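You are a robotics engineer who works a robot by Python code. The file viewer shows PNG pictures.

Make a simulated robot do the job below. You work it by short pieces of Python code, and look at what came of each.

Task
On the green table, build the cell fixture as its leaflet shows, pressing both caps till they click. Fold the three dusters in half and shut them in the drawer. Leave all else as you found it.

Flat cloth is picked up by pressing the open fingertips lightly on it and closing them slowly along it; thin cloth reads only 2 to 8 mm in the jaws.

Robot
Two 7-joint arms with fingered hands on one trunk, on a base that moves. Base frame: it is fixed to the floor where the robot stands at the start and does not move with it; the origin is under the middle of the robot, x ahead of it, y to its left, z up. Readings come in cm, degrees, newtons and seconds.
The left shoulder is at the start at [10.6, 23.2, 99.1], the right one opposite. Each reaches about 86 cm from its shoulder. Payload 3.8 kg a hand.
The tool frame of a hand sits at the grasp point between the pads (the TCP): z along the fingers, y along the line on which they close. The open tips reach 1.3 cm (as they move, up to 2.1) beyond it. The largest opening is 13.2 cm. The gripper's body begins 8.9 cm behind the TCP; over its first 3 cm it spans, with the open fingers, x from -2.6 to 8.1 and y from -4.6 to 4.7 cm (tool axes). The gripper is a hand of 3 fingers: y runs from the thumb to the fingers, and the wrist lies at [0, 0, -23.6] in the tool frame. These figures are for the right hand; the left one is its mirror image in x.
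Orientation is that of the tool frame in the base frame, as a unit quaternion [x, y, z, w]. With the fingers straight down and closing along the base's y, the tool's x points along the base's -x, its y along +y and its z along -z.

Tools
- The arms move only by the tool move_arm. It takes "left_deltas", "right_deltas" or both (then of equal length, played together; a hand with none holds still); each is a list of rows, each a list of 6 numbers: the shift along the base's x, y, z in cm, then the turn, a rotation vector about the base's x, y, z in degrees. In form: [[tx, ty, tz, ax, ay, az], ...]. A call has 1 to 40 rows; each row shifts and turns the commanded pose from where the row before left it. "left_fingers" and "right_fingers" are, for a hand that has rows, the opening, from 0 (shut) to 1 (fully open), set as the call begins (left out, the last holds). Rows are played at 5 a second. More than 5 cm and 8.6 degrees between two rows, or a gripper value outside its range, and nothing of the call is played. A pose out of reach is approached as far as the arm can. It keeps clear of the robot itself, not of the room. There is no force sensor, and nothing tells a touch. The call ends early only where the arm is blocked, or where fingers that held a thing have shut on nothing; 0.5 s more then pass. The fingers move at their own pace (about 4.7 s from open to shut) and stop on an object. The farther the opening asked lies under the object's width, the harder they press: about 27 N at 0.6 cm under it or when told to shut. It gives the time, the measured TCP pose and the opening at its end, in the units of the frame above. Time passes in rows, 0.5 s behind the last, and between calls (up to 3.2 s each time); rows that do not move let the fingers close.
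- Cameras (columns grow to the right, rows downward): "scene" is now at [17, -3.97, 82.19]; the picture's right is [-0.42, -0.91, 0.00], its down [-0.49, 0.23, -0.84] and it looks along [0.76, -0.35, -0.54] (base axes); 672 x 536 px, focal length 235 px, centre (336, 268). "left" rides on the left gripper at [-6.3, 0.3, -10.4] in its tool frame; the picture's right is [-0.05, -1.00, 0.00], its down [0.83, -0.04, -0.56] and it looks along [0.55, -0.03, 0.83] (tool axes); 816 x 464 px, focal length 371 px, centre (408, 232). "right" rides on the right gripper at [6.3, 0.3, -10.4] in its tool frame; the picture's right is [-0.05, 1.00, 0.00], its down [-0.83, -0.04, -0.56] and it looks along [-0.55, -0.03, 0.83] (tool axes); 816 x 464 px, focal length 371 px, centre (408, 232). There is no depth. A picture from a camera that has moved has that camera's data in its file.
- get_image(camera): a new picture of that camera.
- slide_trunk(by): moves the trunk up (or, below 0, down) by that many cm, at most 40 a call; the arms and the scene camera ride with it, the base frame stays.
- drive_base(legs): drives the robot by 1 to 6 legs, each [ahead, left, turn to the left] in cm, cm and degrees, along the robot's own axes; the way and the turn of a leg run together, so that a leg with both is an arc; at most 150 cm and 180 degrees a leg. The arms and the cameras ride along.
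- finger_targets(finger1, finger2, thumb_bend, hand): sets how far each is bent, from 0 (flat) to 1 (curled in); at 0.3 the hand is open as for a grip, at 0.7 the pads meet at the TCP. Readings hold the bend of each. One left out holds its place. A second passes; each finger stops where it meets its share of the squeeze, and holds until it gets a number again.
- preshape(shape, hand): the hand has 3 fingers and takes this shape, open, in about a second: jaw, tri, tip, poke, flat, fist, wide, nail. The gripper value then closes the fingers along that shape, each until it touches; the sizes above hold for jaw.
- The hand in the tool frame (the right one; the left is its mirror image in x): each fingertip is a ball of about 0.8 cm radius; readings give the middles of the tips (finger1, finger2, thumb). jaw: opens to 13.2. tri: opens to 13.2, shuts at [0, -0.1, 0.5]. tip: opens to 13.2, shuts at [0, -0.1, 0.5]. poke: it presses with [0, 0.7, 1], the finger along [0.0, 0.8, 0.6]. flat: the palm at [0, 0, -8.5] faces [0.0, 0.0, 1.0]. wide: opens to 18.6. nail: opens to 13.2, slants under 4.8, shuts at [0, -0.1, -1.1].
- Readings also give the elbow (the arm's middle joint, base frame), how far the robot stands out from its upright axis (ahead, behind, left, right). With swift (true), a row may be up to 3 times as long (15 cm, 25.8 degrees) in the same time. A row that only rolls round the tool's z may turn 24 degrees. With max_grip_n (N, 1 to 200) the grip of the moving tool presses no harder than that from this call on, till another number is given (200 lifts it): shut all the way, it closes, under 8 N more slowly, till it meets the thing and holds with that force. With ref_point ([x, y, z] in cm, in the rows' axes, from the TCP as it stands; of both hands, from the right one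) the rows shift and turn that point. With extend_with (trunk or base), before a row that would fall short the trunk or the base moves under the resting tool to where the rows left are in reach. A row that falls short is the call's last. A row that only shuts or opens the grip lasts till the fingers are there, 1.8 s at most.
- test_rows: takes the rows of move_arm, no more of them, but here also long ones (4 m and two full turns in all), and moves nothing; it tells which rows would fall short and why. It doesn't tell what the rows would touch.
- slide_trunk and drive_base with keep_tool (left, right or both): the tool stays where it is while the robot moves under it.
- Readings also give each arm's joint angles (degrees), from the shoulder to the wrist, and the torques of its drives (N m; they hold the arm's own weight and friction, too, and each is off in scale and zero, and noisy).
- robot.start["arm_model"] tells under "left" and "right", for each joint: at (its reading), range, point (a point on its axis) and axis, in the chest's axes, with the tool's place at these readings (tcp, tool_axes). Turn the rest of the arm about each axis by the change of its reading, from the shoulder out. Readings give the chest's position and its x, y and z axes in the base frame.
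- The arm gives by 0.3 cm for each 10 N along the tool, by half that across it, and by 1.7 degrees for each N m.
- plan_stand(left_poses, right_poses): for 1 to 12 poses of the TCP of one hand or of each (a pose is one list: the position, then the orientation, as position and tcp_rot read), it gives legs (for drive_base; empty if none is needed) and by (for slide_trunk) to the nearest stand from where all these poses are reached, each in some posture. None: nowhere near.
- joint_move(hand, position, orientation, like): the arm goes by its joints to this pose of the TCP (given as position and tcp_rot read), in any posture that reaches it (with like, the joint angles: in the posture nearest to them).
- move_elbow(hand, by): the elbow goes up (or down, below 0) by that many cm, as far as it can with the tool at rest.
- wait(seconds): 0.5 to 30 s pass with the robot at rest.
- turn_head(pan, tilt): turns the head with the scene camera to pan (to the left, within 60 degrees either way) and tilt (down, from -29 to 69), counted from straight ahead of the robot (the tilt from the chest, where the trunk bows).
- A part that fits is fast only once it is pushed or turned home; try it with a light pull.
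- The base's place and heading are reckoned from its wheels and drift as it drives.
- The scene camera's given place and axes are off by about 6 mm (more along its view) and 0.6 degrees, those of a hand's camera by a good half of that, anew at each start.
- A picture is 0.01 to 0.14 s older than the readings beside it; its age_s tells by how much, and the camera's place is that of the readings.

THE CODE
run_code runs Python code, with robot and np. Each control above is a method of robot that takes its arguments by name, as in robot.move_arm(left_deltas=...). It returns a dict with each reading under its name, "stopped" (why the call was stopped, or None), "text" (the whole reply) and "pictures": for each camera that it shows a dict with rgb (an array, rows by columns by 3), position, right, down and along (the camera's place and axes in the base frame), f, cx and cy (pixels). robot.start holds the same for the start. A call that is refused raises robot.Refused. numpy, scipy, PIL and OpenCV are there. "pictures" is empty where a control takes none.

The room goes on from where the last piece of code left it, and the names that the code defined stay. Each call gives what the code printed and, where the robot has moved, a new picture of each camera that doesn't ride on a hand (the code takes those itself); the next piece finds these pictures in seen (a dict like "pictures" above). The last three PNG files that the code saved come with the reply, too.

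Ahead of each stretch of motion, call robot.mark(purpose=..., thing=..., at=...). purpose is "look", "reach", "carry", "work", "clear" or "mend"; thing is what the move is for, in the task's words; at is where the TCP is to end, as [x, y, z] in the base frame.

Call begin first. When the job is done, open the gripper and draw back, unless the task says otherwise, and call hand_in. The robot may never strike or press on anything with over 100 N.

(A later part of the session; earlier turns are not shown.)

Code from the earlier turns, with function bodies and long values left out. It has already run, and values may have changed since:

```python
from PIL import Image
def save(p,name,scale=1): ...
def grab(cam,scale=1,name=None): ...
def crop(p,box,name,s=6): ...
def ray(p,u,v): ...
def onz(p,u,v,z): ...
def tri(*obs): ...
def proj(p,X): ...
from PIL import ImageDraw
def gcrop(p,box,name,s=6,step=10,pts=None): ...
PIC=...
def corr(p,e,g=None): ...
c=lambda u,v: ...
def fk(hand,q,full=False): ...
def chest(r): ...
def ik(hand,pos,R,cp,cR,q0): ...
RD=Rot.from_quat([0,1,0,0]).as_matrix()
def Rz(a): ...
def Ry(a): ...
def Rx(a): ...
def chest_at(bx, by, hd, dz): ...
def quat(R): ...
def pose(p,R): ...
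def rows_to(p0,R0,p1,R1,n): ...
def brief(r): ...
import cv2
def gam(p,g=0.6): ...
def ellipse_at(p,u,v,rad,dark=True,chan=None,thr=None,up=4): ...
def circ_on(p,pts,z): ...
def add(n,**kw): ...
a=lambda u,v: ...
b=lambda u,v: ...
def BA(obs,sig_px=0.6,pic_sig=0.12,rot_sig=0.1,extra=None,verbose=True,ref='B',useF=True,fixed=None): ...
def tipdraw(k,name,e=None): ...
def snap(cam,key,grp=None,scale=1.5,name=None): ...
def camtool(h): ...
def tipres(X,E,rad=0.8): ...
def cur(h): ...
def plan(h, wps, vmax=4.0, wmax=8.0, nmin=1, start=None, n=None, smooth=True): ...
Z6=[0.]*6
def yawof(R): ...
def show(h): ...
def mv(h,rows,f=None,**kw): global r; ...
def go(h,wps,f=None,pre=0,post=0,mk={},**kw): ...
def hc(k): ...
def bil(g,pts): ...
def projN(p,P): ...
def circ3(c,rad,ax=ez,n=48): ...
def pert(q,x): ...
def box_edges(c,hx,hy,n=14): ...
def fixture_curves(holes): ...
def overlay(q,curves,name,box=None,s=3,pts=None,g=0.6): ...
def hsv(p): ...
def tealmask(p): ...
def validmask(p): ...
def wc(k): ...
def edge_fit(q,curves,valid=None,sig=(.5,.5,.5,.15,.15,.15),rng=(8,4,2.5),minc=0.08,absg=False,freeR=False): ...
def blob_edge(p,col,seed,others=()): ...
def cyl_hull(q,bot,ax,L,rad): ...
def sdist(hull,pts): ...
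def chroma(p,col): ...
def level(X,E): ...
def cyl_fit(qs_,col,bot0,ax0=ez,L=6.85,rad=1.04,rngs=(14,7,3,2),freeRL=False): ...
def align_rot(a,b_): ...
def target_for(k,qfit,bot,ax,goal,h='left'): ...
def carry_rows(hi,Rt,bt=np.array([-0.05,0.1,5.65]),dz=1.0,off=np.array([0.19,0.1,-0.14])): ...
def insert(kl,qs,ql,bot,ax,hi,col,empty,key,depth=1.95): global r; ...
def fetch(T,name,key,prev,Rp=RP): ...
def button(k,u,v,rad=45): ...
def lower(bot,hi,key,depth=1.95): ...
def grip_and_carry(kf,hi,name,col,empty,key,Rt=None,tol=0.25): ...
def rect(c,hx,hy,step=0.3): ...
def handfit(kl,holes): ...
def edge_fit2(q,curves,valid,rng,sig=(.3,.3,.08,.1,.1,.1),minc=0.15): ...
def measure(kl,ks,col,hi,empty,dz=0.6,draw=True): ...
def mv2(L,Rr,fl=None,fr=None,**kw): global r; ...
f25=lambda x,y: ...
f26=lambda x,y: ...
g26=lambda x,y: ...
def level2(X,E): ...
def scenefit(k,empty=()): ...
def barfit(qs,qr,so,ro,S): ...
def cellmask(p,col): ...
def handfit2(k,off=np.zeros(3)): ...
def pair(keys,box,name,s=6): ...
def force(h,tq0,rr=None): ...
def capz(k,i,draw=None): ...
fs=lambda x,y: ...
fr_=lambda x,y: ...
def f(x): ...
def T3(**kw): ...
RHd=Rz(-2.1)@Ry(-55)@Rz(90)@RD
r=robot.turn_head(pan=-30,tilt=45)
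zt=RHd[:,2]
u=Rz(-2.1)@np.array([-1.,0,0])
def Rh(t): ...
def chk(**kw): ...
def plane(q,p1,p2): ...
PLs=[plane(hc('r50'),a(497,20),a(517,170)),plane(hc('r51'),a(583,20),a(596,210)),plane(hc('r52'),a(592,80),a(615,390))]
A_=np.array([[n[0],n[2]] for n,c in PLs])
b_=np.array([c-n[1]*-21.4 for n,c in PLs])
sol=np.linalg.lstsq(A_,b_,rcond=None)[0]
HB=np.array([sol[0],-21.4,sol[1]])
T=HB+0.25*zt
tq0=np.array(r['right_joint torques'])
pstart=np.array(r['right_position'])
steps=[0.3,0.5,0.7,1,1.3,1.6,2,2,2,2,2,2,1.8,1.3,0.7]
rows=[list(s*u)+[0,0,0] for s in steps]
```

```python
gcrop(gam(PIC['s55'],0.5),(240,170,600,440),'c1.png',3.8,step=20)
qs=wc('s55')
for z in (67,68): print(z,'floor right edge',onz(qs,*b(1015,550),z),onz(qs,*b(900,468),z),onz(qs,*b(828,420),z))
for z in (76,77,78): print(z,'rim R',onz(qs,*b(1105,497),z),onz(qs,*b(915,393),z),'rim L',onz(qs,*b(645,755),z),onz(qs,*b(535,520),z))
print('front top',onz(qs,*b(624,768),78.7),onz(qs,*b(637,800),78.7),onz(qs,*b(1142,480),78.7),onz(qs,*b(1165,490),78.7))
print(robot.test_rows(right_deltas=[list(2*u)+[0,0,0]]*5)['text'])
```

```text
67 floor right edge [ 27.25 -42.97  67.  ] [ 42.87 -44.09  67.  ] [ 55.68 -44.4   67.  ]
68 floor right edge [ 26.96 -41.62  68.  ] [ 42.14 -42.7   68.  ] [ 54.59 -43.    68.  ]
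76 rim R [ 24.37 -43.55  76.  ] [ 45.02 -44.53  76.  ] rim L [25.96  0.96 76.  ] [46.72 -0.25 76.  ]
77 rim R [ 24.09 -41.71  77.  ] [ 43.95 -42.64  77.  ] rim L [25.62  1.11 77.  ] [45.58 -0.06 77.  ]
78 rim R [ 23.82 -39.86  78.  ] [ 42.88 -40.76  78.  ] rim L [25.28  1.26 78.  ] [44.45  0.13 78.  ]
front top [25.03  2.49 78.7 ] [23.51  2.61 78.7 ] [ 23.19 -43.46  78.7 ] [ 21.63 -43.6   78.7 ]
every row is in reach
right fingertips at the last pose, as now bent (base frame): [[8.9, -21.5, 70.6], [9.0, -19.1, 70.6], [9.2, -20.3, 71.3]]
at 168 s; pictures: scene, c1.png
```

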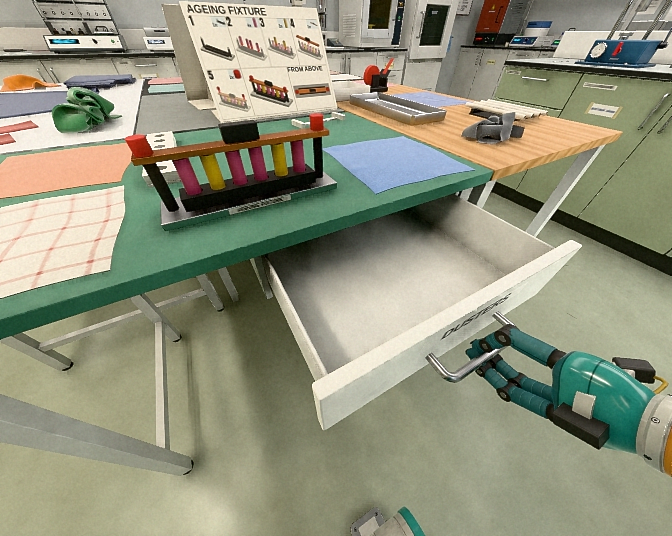

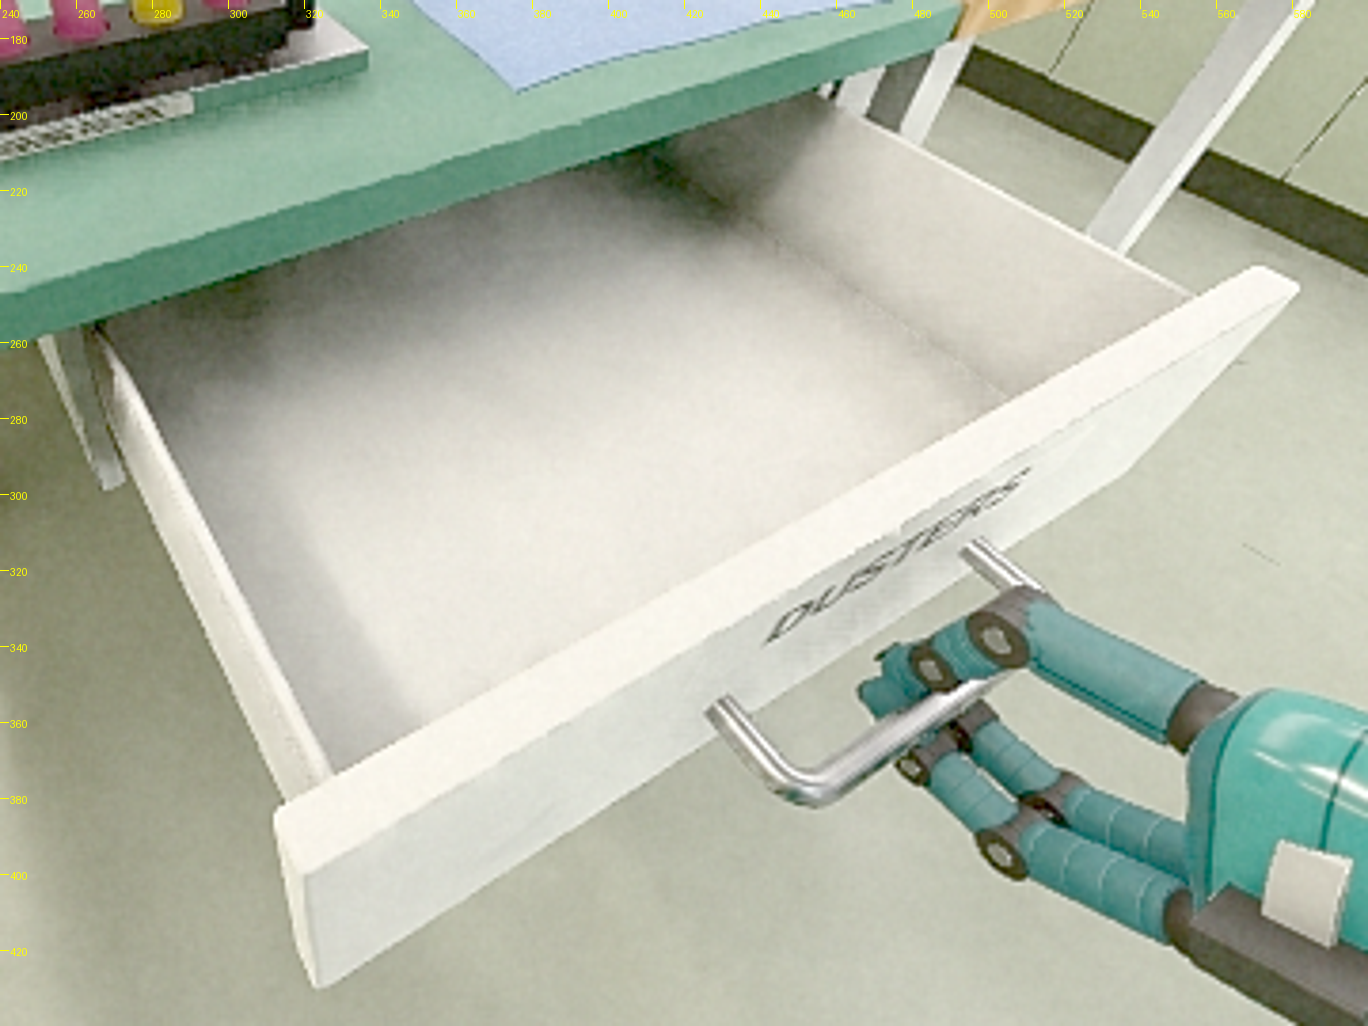

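```python
for j in range(3):
    p0=np.array(r['right_position'])
    mv('right',[list(s*u)+[0,0,0] for s in (0.7,0.9,0.7)])
    d=(np.array(r['right_position'])-p0)@u;print('moved',round(d,2))
    if d<1.9 or r['stopped']: break
snap('scene','s56',scale=2)
```

```text
right t 168.6 stop None [ 17.05 -20.51  70.91] yaw 88.3 zaxis [ 0.82 -0.03 -0.58] w 0.04 q [-45.9, 35.1, -22.7, 126.9, -65.3, -24.8, -93.8]
moved 2.26
right t 169.4 stop None [ 14.72 -20.42  70.92] yaw 88.3 zaxis [ 0.82 -0.03 -0.58] w 0.04 q [-50.9, 31.0, -20.1, 126.0, -74.2, -19.3, -88.3]
moved 2.33
right t 170.4 stop None [ 12.41 -20.32  70.9 ] yaw 88.2 zaxis [ 0.82 -0.03 -0.57] w 0.0 q [-55.1, 28.0, -18.5, 124.7, -90.0, -15.8, -75.0]
moved 2.31
at 170 s; pictures: scene, scene.png
```

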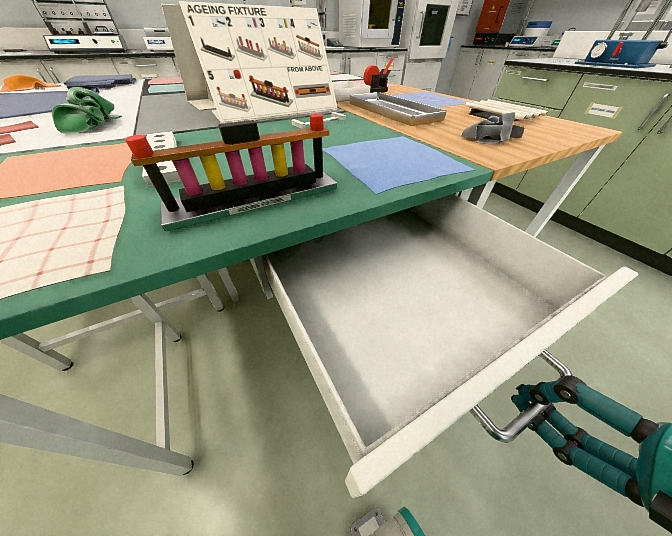

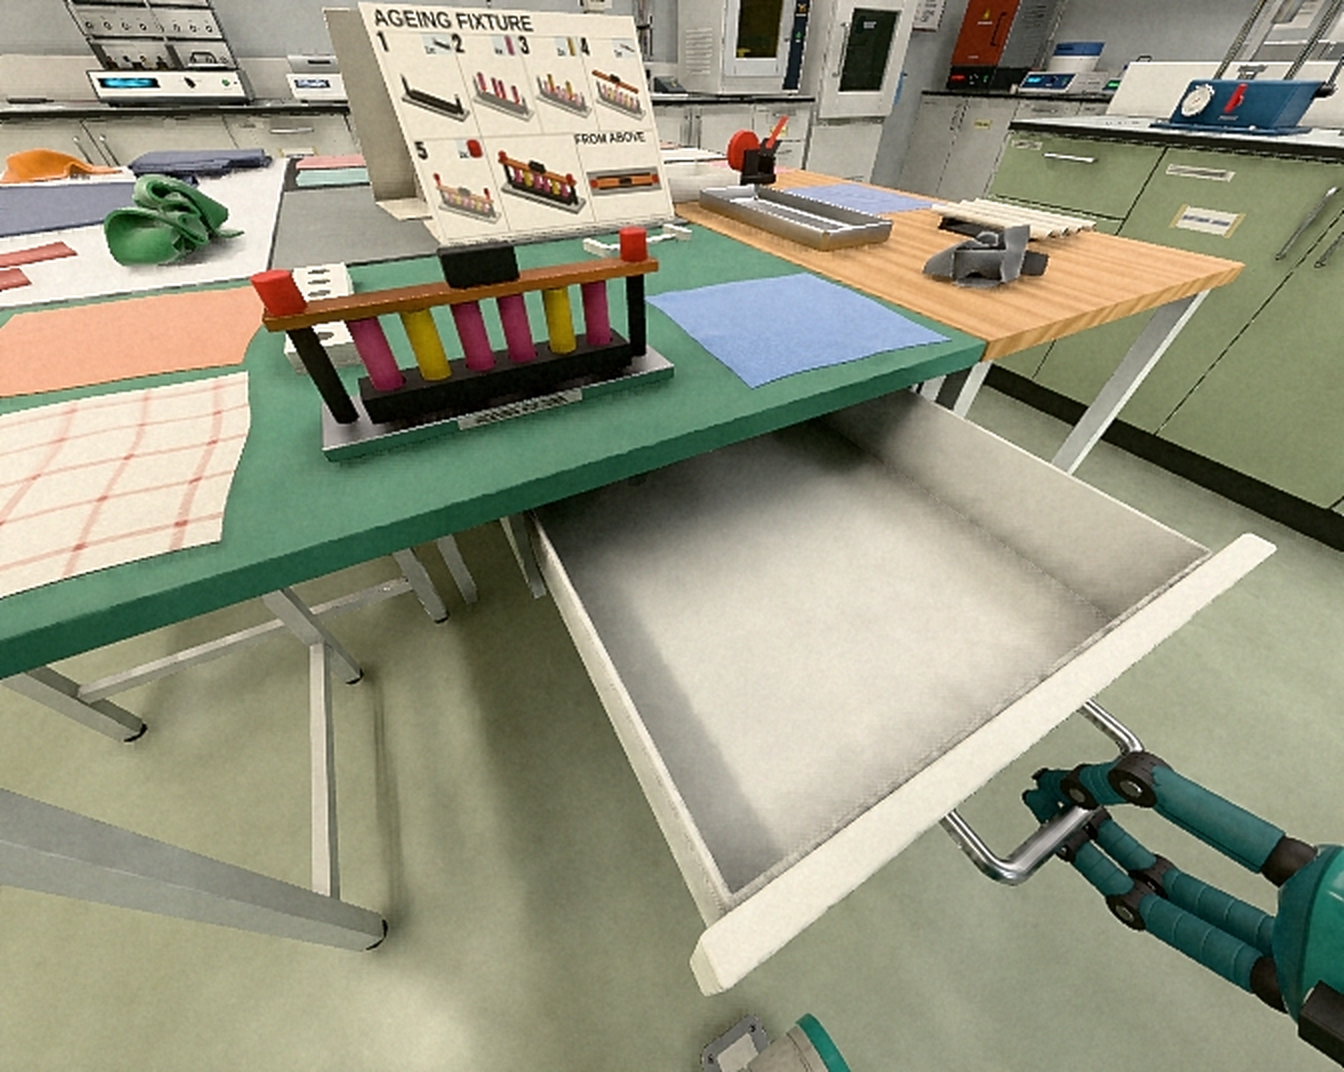

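```python
robot.mark(purpose="clear", thing="drawer handle", at=[9,-21,73.5])
mv('right',[Z6]*2,f=0.36)
snap('right','r57')
pR,RR=cur('right');pL,RL=cur('left')
RC=Rz(88)@RD
wp=[(pR-3.6*zt,RHd),((9.5,-25,79),Rh(60)),((13,-31,86),Rh(60)),((27,-34,90),Rh(45)),((42,-24,96),Rh(12)),((46,-8,99),RC),((46,0.5,99),RC)]
Rr=plan('right',wp,vmax=4,wmax=7.5)
L=plan('left',[((46,17.5,99),RC)],n=len(Rr));print(len(Rr))
print(robot.test_rows(left_deltas=L,right_deltas=Rr)['text'])
```

```text
right t 172.0 stop None [ 11.89 -20.32  70.95] yaw 88.2 zaxis [ 0.82 -0.03 -0.58] w 4.76 q [-55.7, 28.4, -18.8, 124.7, -91.1, -16.2, -73.8]
22
right hand would fall short: row 7, 8, 9, 10, 11, 12, 13, 14, 15, 16, 17, 18, 19, 20, 21, 22 (row 7: joint 1, 4 at its end (1 is at the shoulder); short by 1.2 cm and 2.0 degrees; another posture of the arm reaches the last pose; with extend_with the robot looks for a place from which the rows are in reach)
left fingertips at the last pose, as now bent (base frame): [[42.6, 18.7, 98.5], [42.5, 16.3, 98.5], [49.5, 17.3, 98.6]]
right fingertips at the last pose, as now bent (base frame): [[42.8, -0.6, 98.5], [42.9, 1.8, 98.5], [49.3, 0.3, 98.6]]
at 172 s; pictures: scene, right.png
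```

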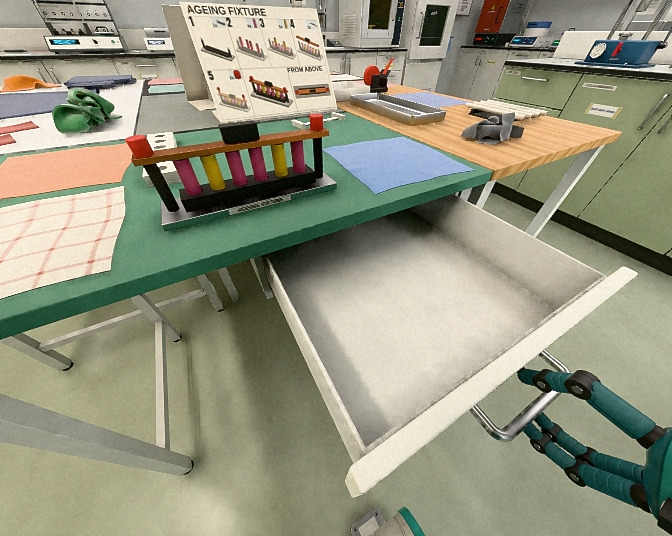

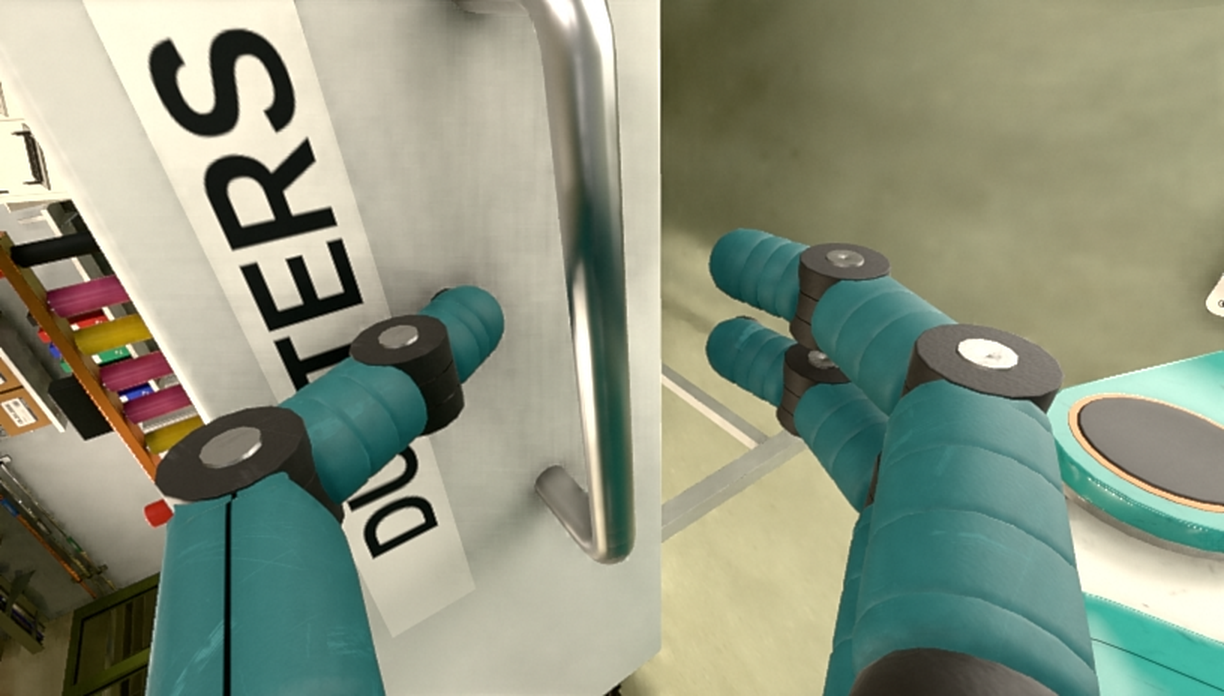

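```python
cands={
'A':[(pR-3.4*zt,RHd),((10,-29,77),Rh(60)),((13,-39,85),Rh(60)),((27,-40,89),Rh(45)),((42,-26,96),Rh(12)),((46,-8,99),RC),((46,0.5,99),RC)],
'B':[(pR-3.4*zt,RHd),((10,-24,77),Rh(70)),((13,-29,84),Rh(80)),((29,-32,87),Rh(65)),((40,-30,91),Rh(35)),((46,-15,98),Rh(5)),((46,0.5,99),RC)],
'C':[(pR-3.4*zt,RHd),((10,-27,77),Rh(65)),((13,-34,84),Rh(70)),((29,-36,87),Rh(55)),((42,-27,94),Rh(20)),((46,-12,98.5),Rh(2)),((46,0.5,99),RC)],
}
for n,wp in cands.items():
    Rr=plan('right',wp,vmax=4,wmax=7.5);L=plan('left',[((46,17.5,99),RC)],n=len(Rr))
    print(n,len(Rr),robot.test_rows(left_deltas=L,right_deltas=Rr)['text'].split('\n')[0])
```

```text
A 24 right hand would fall short: row 20, 21, 22, 23, 24 (row 20: joint 1, 2 at its end (1 is at the shoulder); short by 2.2 cm and 1.0 degrees; another posture of the arm reaches the last pose; with extend_with the robot looks for a place from which the rows are in reach)
B 23 every row is in reach
C 23 every row is in reach
at 172 s; pictures: scene
```

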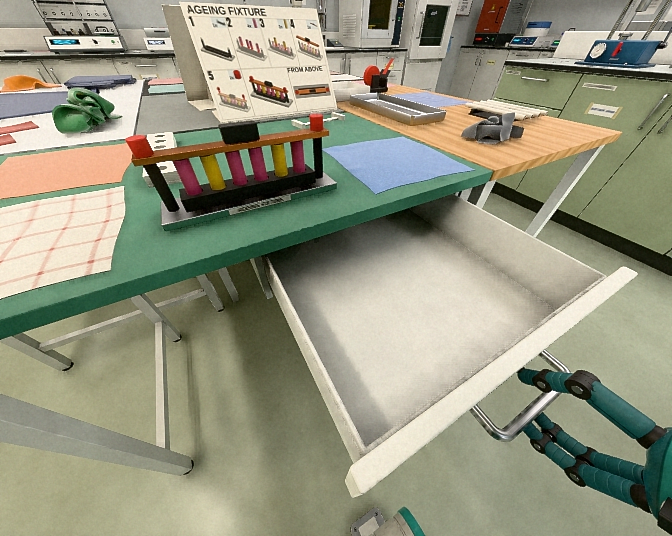

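```python
robot.mark(purpose="reach", thing="checked duster", at=[60.4,21.2,83.2])
Rr=plan('right',cands['C'],vmax=4,wmax=7.5);L=plan('left',[((46,17.5,99),RC)],n=len(Rr))
mv2(L,Rr,fl=0.42,fr=0.42)
assert np.linalg.norm(np.array(r['right_position'])-[46,0.5,99])<1
r=robot.drive_base(legs=[[6,20.5,0]]);brief(r)
r=robot.turn_head(pan=0,tilt=42)
GRP='D';snap('scene','s60',scale=2);snap('right','r60');snap('left','l60')
```

```text
left t 179.7 stop None [46.01 17.54 98.95] yaw 87.8 zaxis [ 0.  0. -1.] w 5.42 q [93.4, 48.5, -63.4, 100.8, -87.7, 97.1, 70.9]
right t 179.7 stop None [46.07  0.47 99.06] yaw 88.2 zaxis [ 0.  0. -1.] w 5.58 q [93.2, 45.0, -61.9, 98.5, 90.9, -98.7, -106.1]
{'stopped': None, 'time_s': 182.2, 'left_position': [52.37, 38.61, 98.91], 'left_tcp_rot': [-0.693, 0.72, 0.0, 0.0], 'left_grip_width': 5.42, 'right_position': [52.44, 21.48, 98.99], 'right_tcp_rot': [-0.696, 0.718, 0.0, 0.001], 'right_grip_width': 5.58, 'robot x, y, heading': [6.48, 30.0, -0.9], 'chest position': [6.34, 29.86, 116.71]}
at 184 s; pictures: scene, scene.png, right.png, left.png
```

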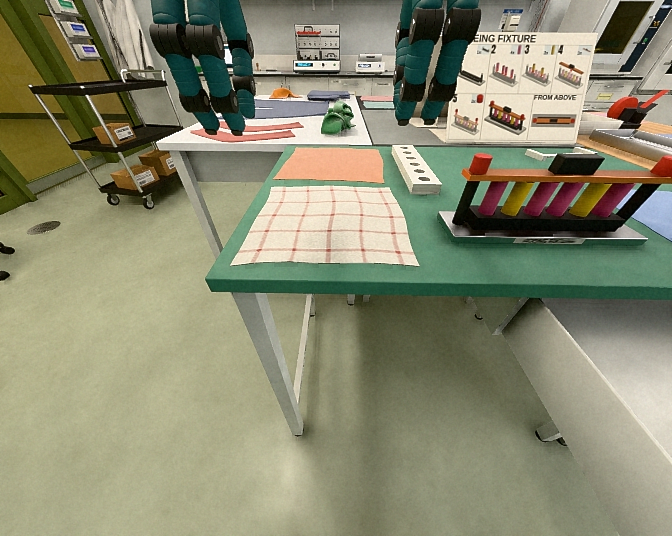

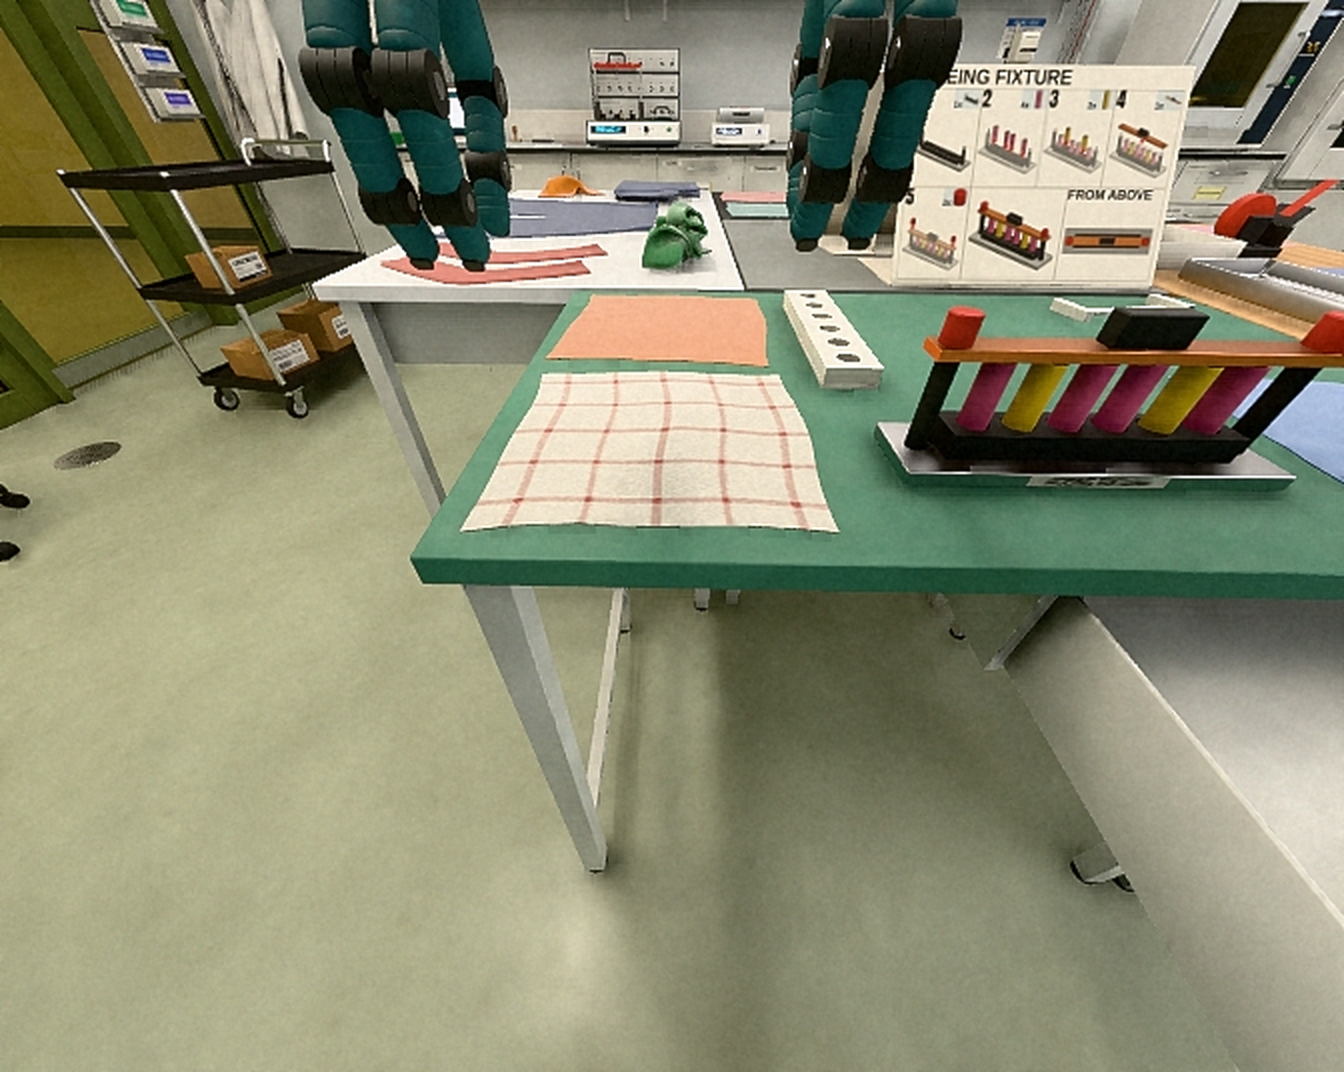

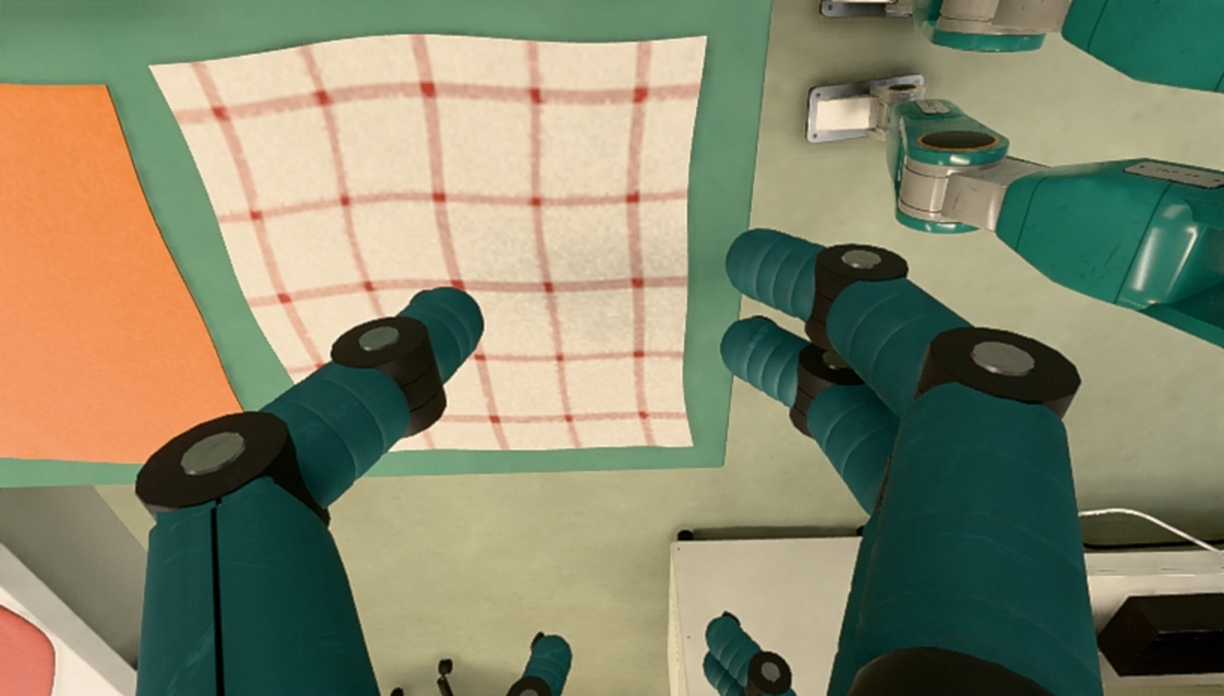

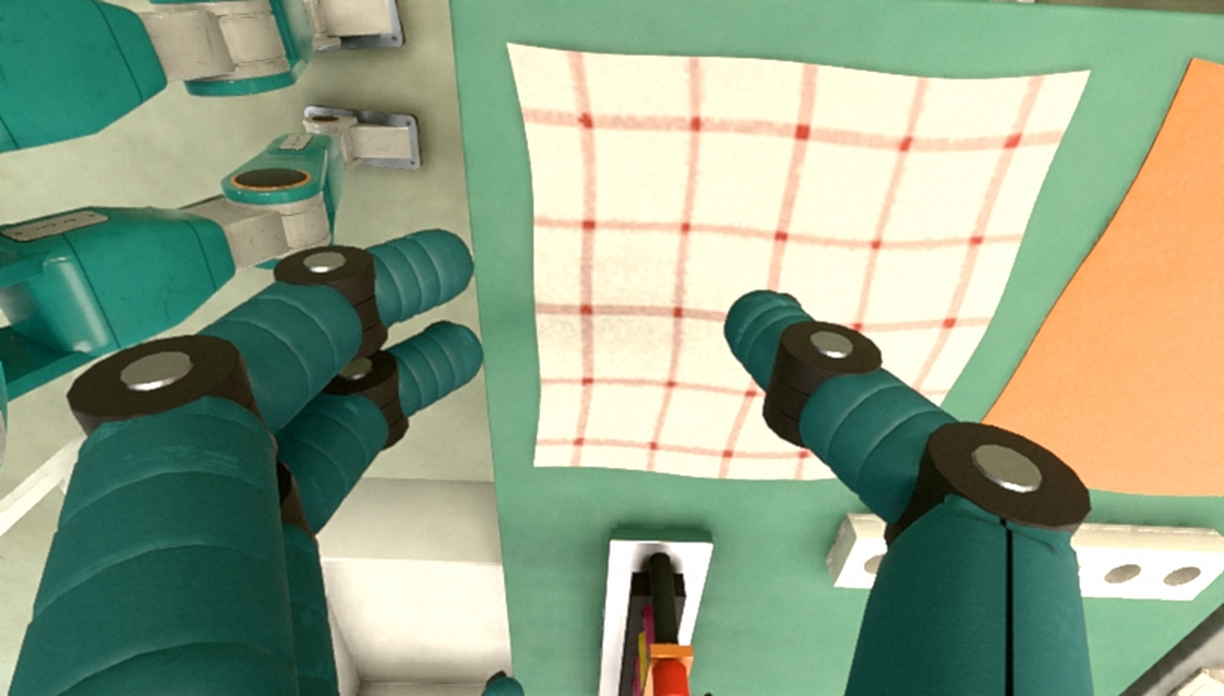

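```python
qr,ql,qs=hc('r60'),hc('l60'),wc('s60')
wr,wl=wc('r60'),wc('l60')
for n,R_,L_ in (('m1',(428,89),(727,454)),('m2',(439,197),(751,393)),('m4',(480,357),(780,236)),('m5',(494,420),(803,132)),('nearR',(707,37),(534,466)),('nearL',(692,447),(507,43)),('n3',(637,283),(587,310))):
    print(n,tri((wr,*a(*R_)),(wl,*a(*L_))),'own R',onz(qr,*a(*R_),81.95),'own L',onz(ql,*a(*L_),82.3))
print('farR',onz(qr,*a(149,66),81.95),'farL',onz(ql,*a(1091,71),82.3))
print('scene',[onz(qs,*b(*x),82.1) for x in ((461,531),(839,533),(779,375),(543,375))])
print('fixture from left cam',onz(ql,*a(610,541),83.4),onz(ql,*a(712,543),83.4),onz(ql,*a(651,657),91.2),onz(ql,*a(692,657),91.2))
print('orange',[onz(qs,*b(*x),82.1) for x in ((546,358),(768,366),(758,298),(592,295))])
```

```text
m1 (array([60.41, 18.93, 81.85]), array([0.05, 0.05])) own R [60.43 18.74 81.95] own L [60.05 19.23 82.3 ]
m2 (array([61.25, 24.  , 81.76]), array([0.02, 0.02])) own R [61.21 23.72 81.95] own L [60.89 24.3  82.3 ]
m4 (array([61.3 , 34.16, 81.67]), array([0.03, 0.03])) own R [61.24 33.68 81.95] own L [60.9  34.36 82.3 ]
m5 (array([61.46, 39.29, 81.72]), array([0.02, 0.02])) own R [61.39 38.76 81.95] own L [61.08 39.38 82.3 ]
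nearR (array([47.57, 17.83, 81.99]), array([0.07, 0.07])) own R [47.75 17.67 81.95] own L [47.31 17.98 82.3 ]
nearL (array([48.17, 42.83, 81.86]), array([0.08, 0.08])) own R [48.36 42.36 81.95] own L [47.91 42.85 82.3 ]
n3 (array([51.31, 29.78, 81.82]), array([0.05, 0.05])) own R [51.45 29.45 81.95] own L [51.06 29.97 82.3 ]
farR [72.55 16.82 81.95] farL [72.97 41.98 82.3 ]
scene [array([48.13, 42.68, 82.1 ]), array([47.53, 17.96, 82.1 ]), array([72.48, 17.1 , 82.1 ]), array([72.72, 41.77, 82.1 ])]
fixture from left cam [52.42 11.7  83.4 ] [59.72 11.57 83.4 ] [54.96 11.04 91.2 ] [57.43 11.08 91.2 ]
orange [array([77.29, 42.27, 82.1 ]), array([74.84, 17.85, 82.1 ]), array([100.06,  14.92,  82.1 ]), array([101.65,  39.67,  82.1 ])]
at 184 s; pictures: none, as the robot has not moved
```

```python
TL=np.array([60.9,38.7,84.0]);TR=np.array([60.55,21.05,83.7])
L=plan('left',[(TL+[-1.0,0,6],RC),(TL,RC)],vmax=2.8);Rr=plan('right',[(TR+[-0.6,0,7.5],RC),(TR,RC)],vmax=2.8,n=len(L))
mv2(L,Rr,fl=0.34,fr=0.34)
snap('right','r61');snap('left','l61');snap('scene','s61',scale=0)
tqL=np.array(r['left_joint torques']);tqR=np.array(r['right_joint torques'])
```

```text
left t 185.6 stop None [60.89 38.69 84.03] yaw 87.9 zaxis [-0. -0. -1.] w 4.49 q [84.5, 36.6, -71.1, 74.4, -99.5, 83.8, 53.5]
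right t 185.6 stop None [60.51 21.09 83.7 ] yaw 87.9 zaxis [-0. -0. -1.] w 4.45 q [83.4, 33.5, -68.7, 72.7, 78.0, -85.6, -123.6]
at 186 s; pictures: scene, right.png, left.png
```

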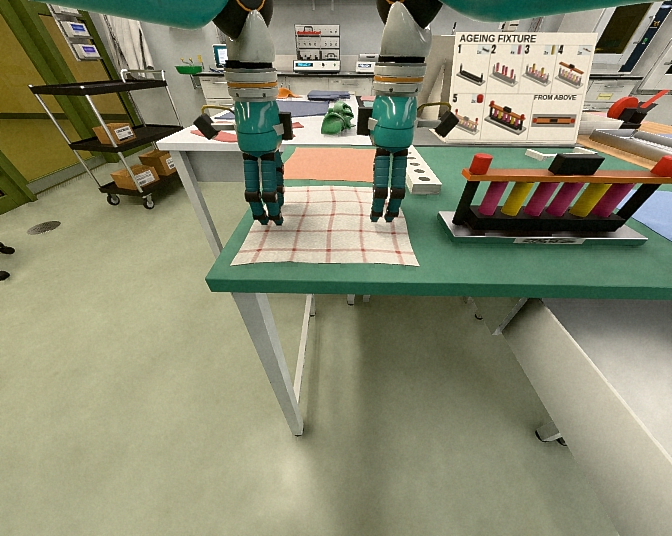

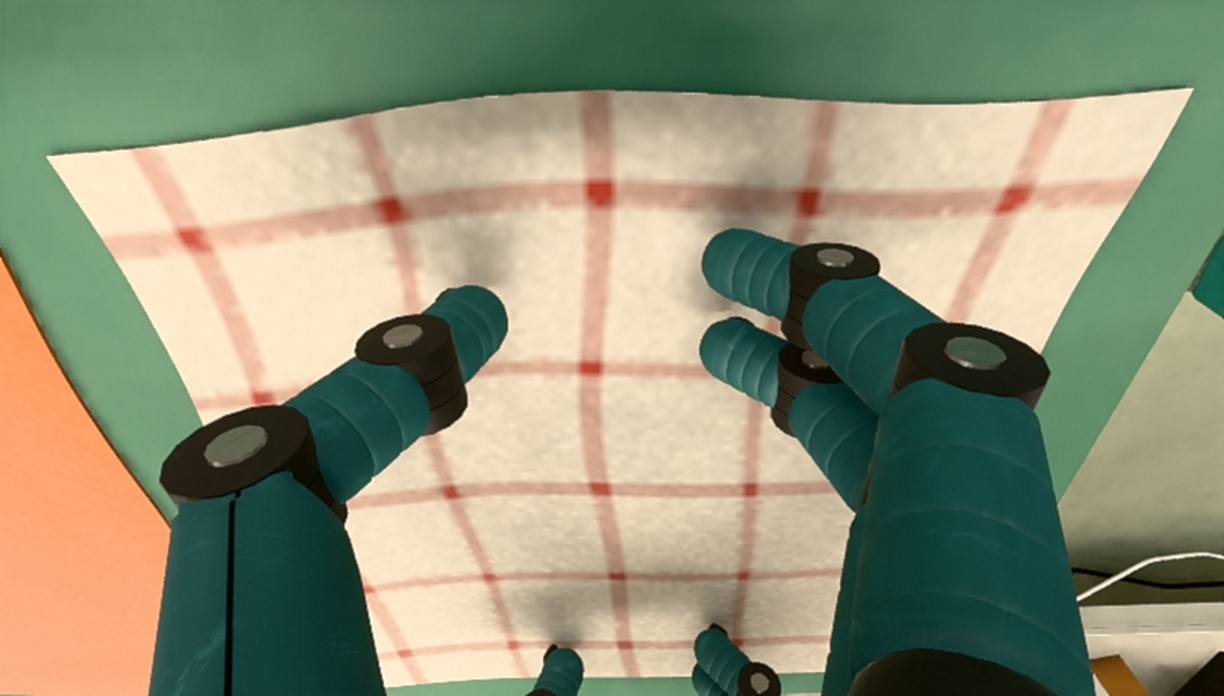

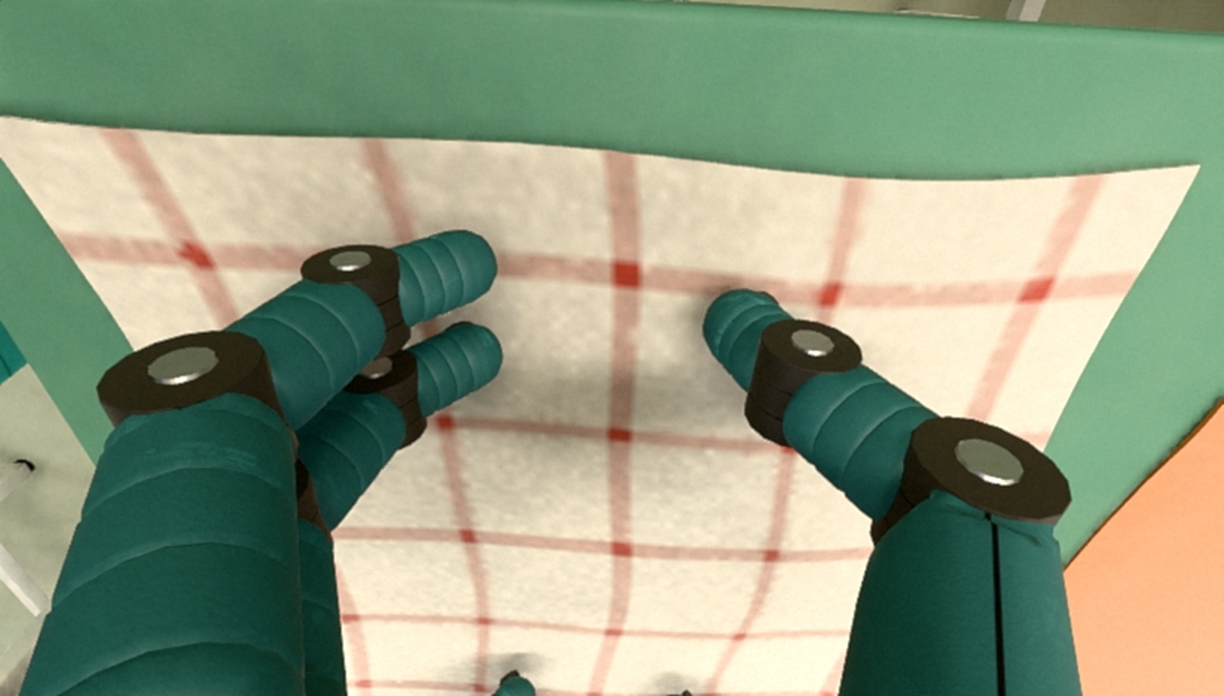

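```python
zR=[tri((hc('r60'),*a(*p0)),(hc('r61'),*a(*p1)))[0] for p0,p1 in (((428,89),(600,192)),((439,197),(590,368)),((536,95),(807,202)),((322,97),(391,209)))]
zL=[tri((hc('l60'),*a(*p0)),(hc('l61'),*a(*p1)))[0] for p0,p1 in (((803,132),(626,273)),((780,236),(620,435)),((906,145),(829,294)),((686,227),(445,422)))]
print(zR,zL)
cR_,cL_=np.mean(zR,0)[2],np.mean(zL,0)[2];print(cL_,cR_)
dL=r['left_position'][2]-(cL_+1.3-0.2);dR=r['right_position'][2]-(cR_+1.3-0.2);print(dL,dR)
assert 0.2<dL<1.6 and 0.2<dR<1.6
w=[.4,.35,.25]
mv2([[0,0,-dL*x,0,0,0] for x in w],[[0,0,-dR*x,0,0,0] for x in w])
print(force('left',tqL),force('right',tqR),r['left_fingertips'],r['right_fingertips'])
```

```text
[array([60.55, 18.77, 81.48]), array([61.34, 23.86, 81.46]), array([55.61, 19.44, 81.47]), array([65.62, 18.75, 81.38])] [array([61.22, 39.27, 81.95]), array([61.1 , 34.16, 81.97]), array([66.17, 38.74, 81.94]), array([56.18, 34.65, 82.07])]
81.9825 81.44749999999999
0.9475000000000051 1.1525000000000176
left t 186.4 stop None [60.88 38.71 83.62] yaw 87.9 zaxis [-0. -0. -1.] w 4.56 q [84.0, 36.1, -71.3, 73.5, -99.6, 83.4, 52.9]
right t 186.4 stop None [60.46 21.09 82.81] yaw 87.9 zaxis [-0. -0. -1.] w 4.45 q [83.4, 33.2, -70.4, 71.7, 78.5, -83.9, -123.9]
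[ 2.39 -2.27 -9.76] [-0.06  0.8  -4.23] [[-1.13, 3.09, 0.43], [1.16, 3.14, 0.47], [0.01, -3.26, 0.34]] [[1.12, 2.95, 0.51], [-1.28, 2.9, 0.48], [0.0, -3.22, 0.41]]
at 186 s; pictures: scene
```

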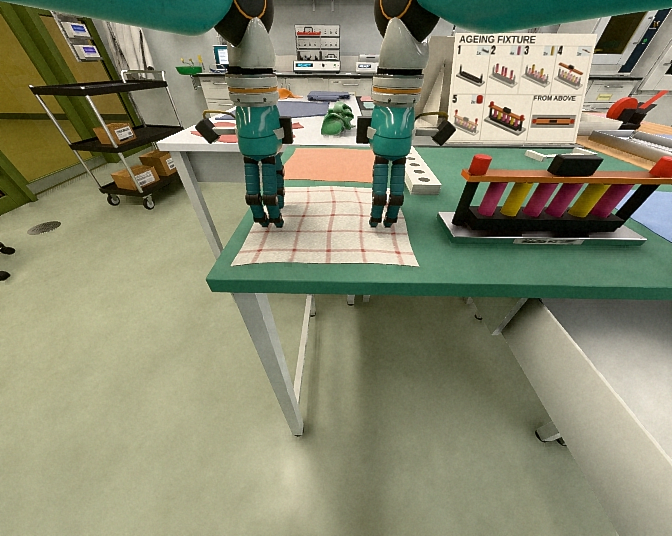

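```python
robot.mark(purpose="work", thing="checked duster, pinch on its middle line and lift so it folds in half", at=[60.5,21.05,99])
mv2([[0,0,0.12,0,0,0]]+[Z6]*9,[[0,0,-0.12,0,0,0]]+[Z6]*9,fl=0,fr=0,max_grip_n=7)
print(force('left',tqL),force('right',tqR),r['left_fingertips'],r['right_fingertips'])
snap('right','r62');snap('left','l62');snap('scene','s62',scale=0);gcrop(PIC['s62'],(200,130,460,290),'c1.png',5,step=20)
```

```text
left t 188.7 stop stopped in row 8 (right hand): the held thing left the tool; the commanded pose is now the measured one [60.74 38.69 83.58] yaw 87.9 zaxis [-0.01  0.   -1.  ] w 2.57 q [84.2, 36.1, -71.4, 73.7, -99.4, 83.9, 53.2]
right t 188.7 stop stopped in row 8 (right hand): the held thing left the tool; the commanded pose is now the measured one [60.43 21.13 82.87] yaw 88.1 zaxis [-0.01  0.   -1.  ] w 1.95 q [83.5, 33.3, -70.2, 71.9, 78.7, -84.2, -123.8]
[-0.47  0.12 -0.08] [ 2.21 -0.27 -2.35] [[-1.12, 1.8, 0.41], [1.19, 1.78, 0.39], [-0.03, -1.67, 0.2]] [[1.16, 2.43, 0.52], [-1.19, 1.98, 0.62], [-0.07, -1.54, 0.41]]
at 189 s; pictures: scene, right.png, left.png, c1.png
```

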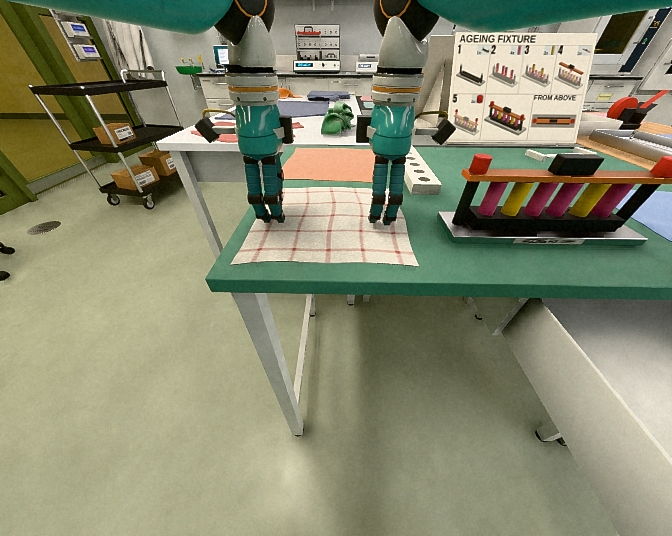

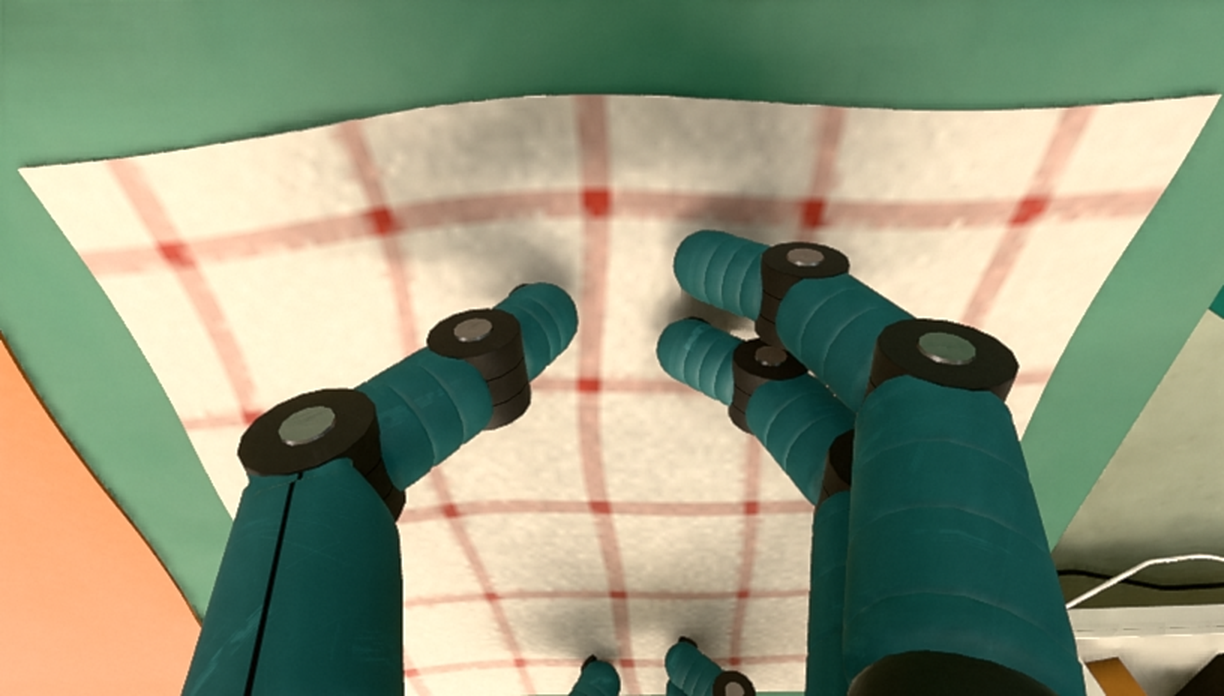

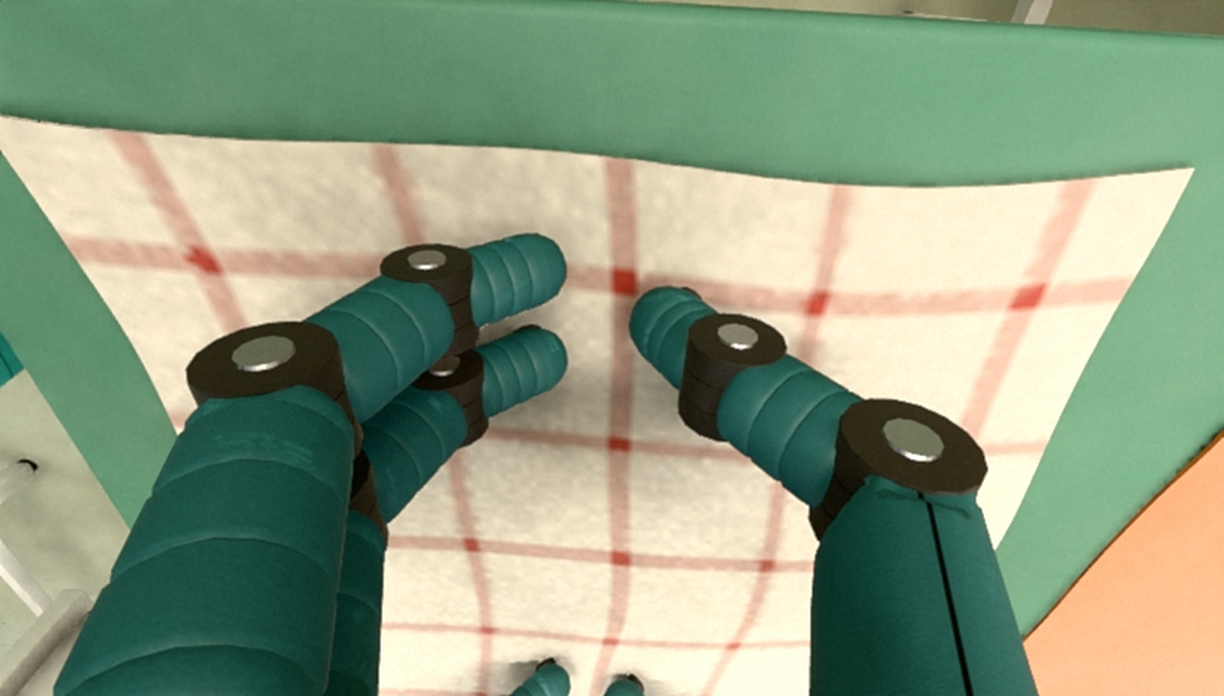

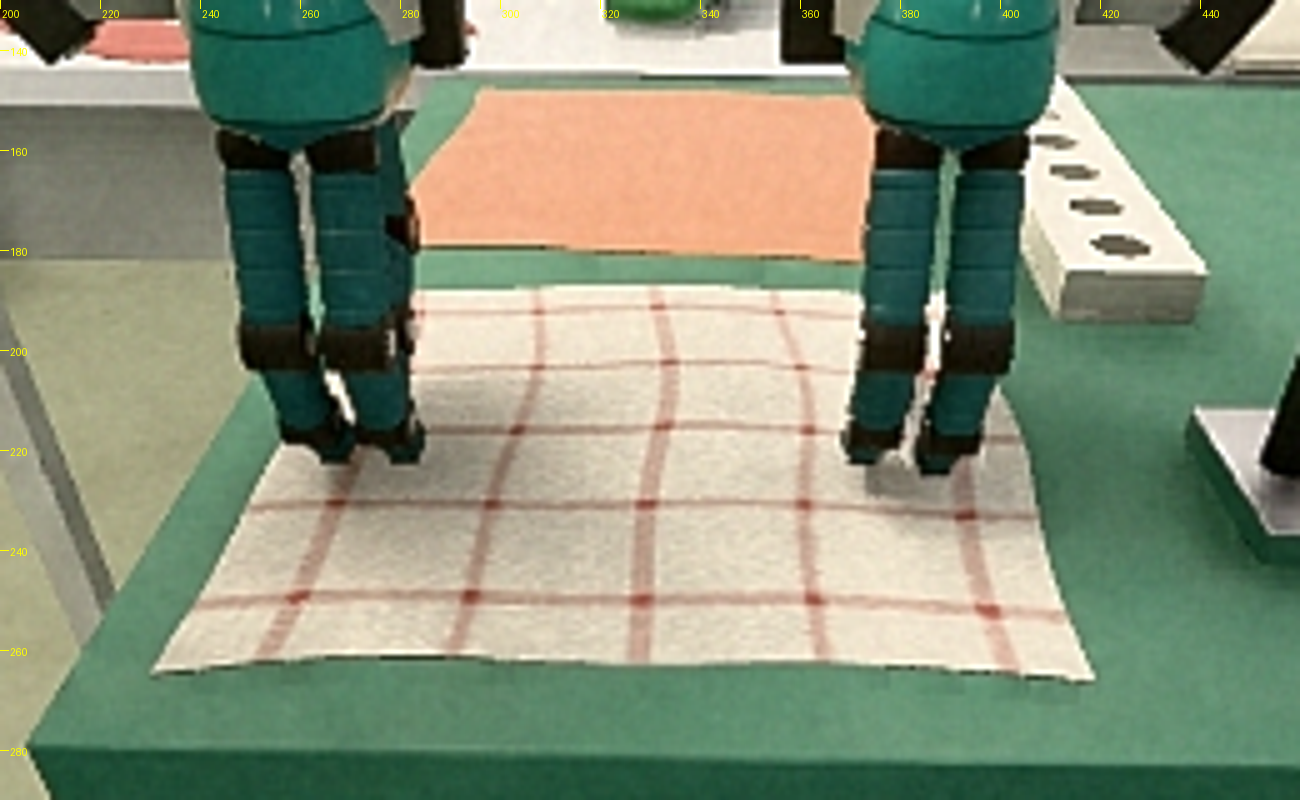

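```python
def rectify(q,z,xr,yr,s=30):
    xs=np.arange(xr[1],xr[0],-1/s);ys=np.arange(yr[1],yr[0],-1/s)
    Xg,Yg=np.meshgrid(xs,ys,indexing='ij');P=np.stack([Xg,Yg,np.full_like(Xg,z)],-1)
    uv=projN(q,P.reshape(-1,3)).reshape(*Xg.shape,2).astype(np.float32)-.5
    im=cv2.remap(q['rgb'],uv[...,0],uv[...,1],cv2.INTER_LINEAR)
    im=Image.fromarray(im);d=ImageDraw.Draw(im)
    for x in range(int(np.ceil(xr[0]/5))*5,int(xr[1])+1,5):
        for y in range(int(np.ceil(yr[0]/5))*5,int(yr[1])+1,5):
            c=((yr[1]-y)*s,(xr[1]-x)*s);d.ellipse([c[0]-2,c[1]-2,c[0]+2,c[1]+2],fill=(0,0,255));d.text((c[0]+3,c[1]+2),'%d,%d'%(x,y),fill=(0,0,160))
    return im
def side(ims,name):
    W_=Image.new('RGB',(sum(i.width for i in ims),max(i.height for i in ims)));x=0
    for i in ims: W_.paste(i,(x,0));x+=i.width
    W_.save(name)
side([rectify(hc(k),81.98,(46,75),(26,45),34) for k in ('l61','l62')],'c1.png')
side([rectify(hc(k),81.45,(46,75),(15,34),34) for k in ('r61','r62')],'c2.png')
print(r['left_bend'],r['right_bend'])
```

```text
[0.64, 0.64, 0.63] [0.61, 0.62, 0.66]
at 189 s; pictures: c1.png, c2.png
```

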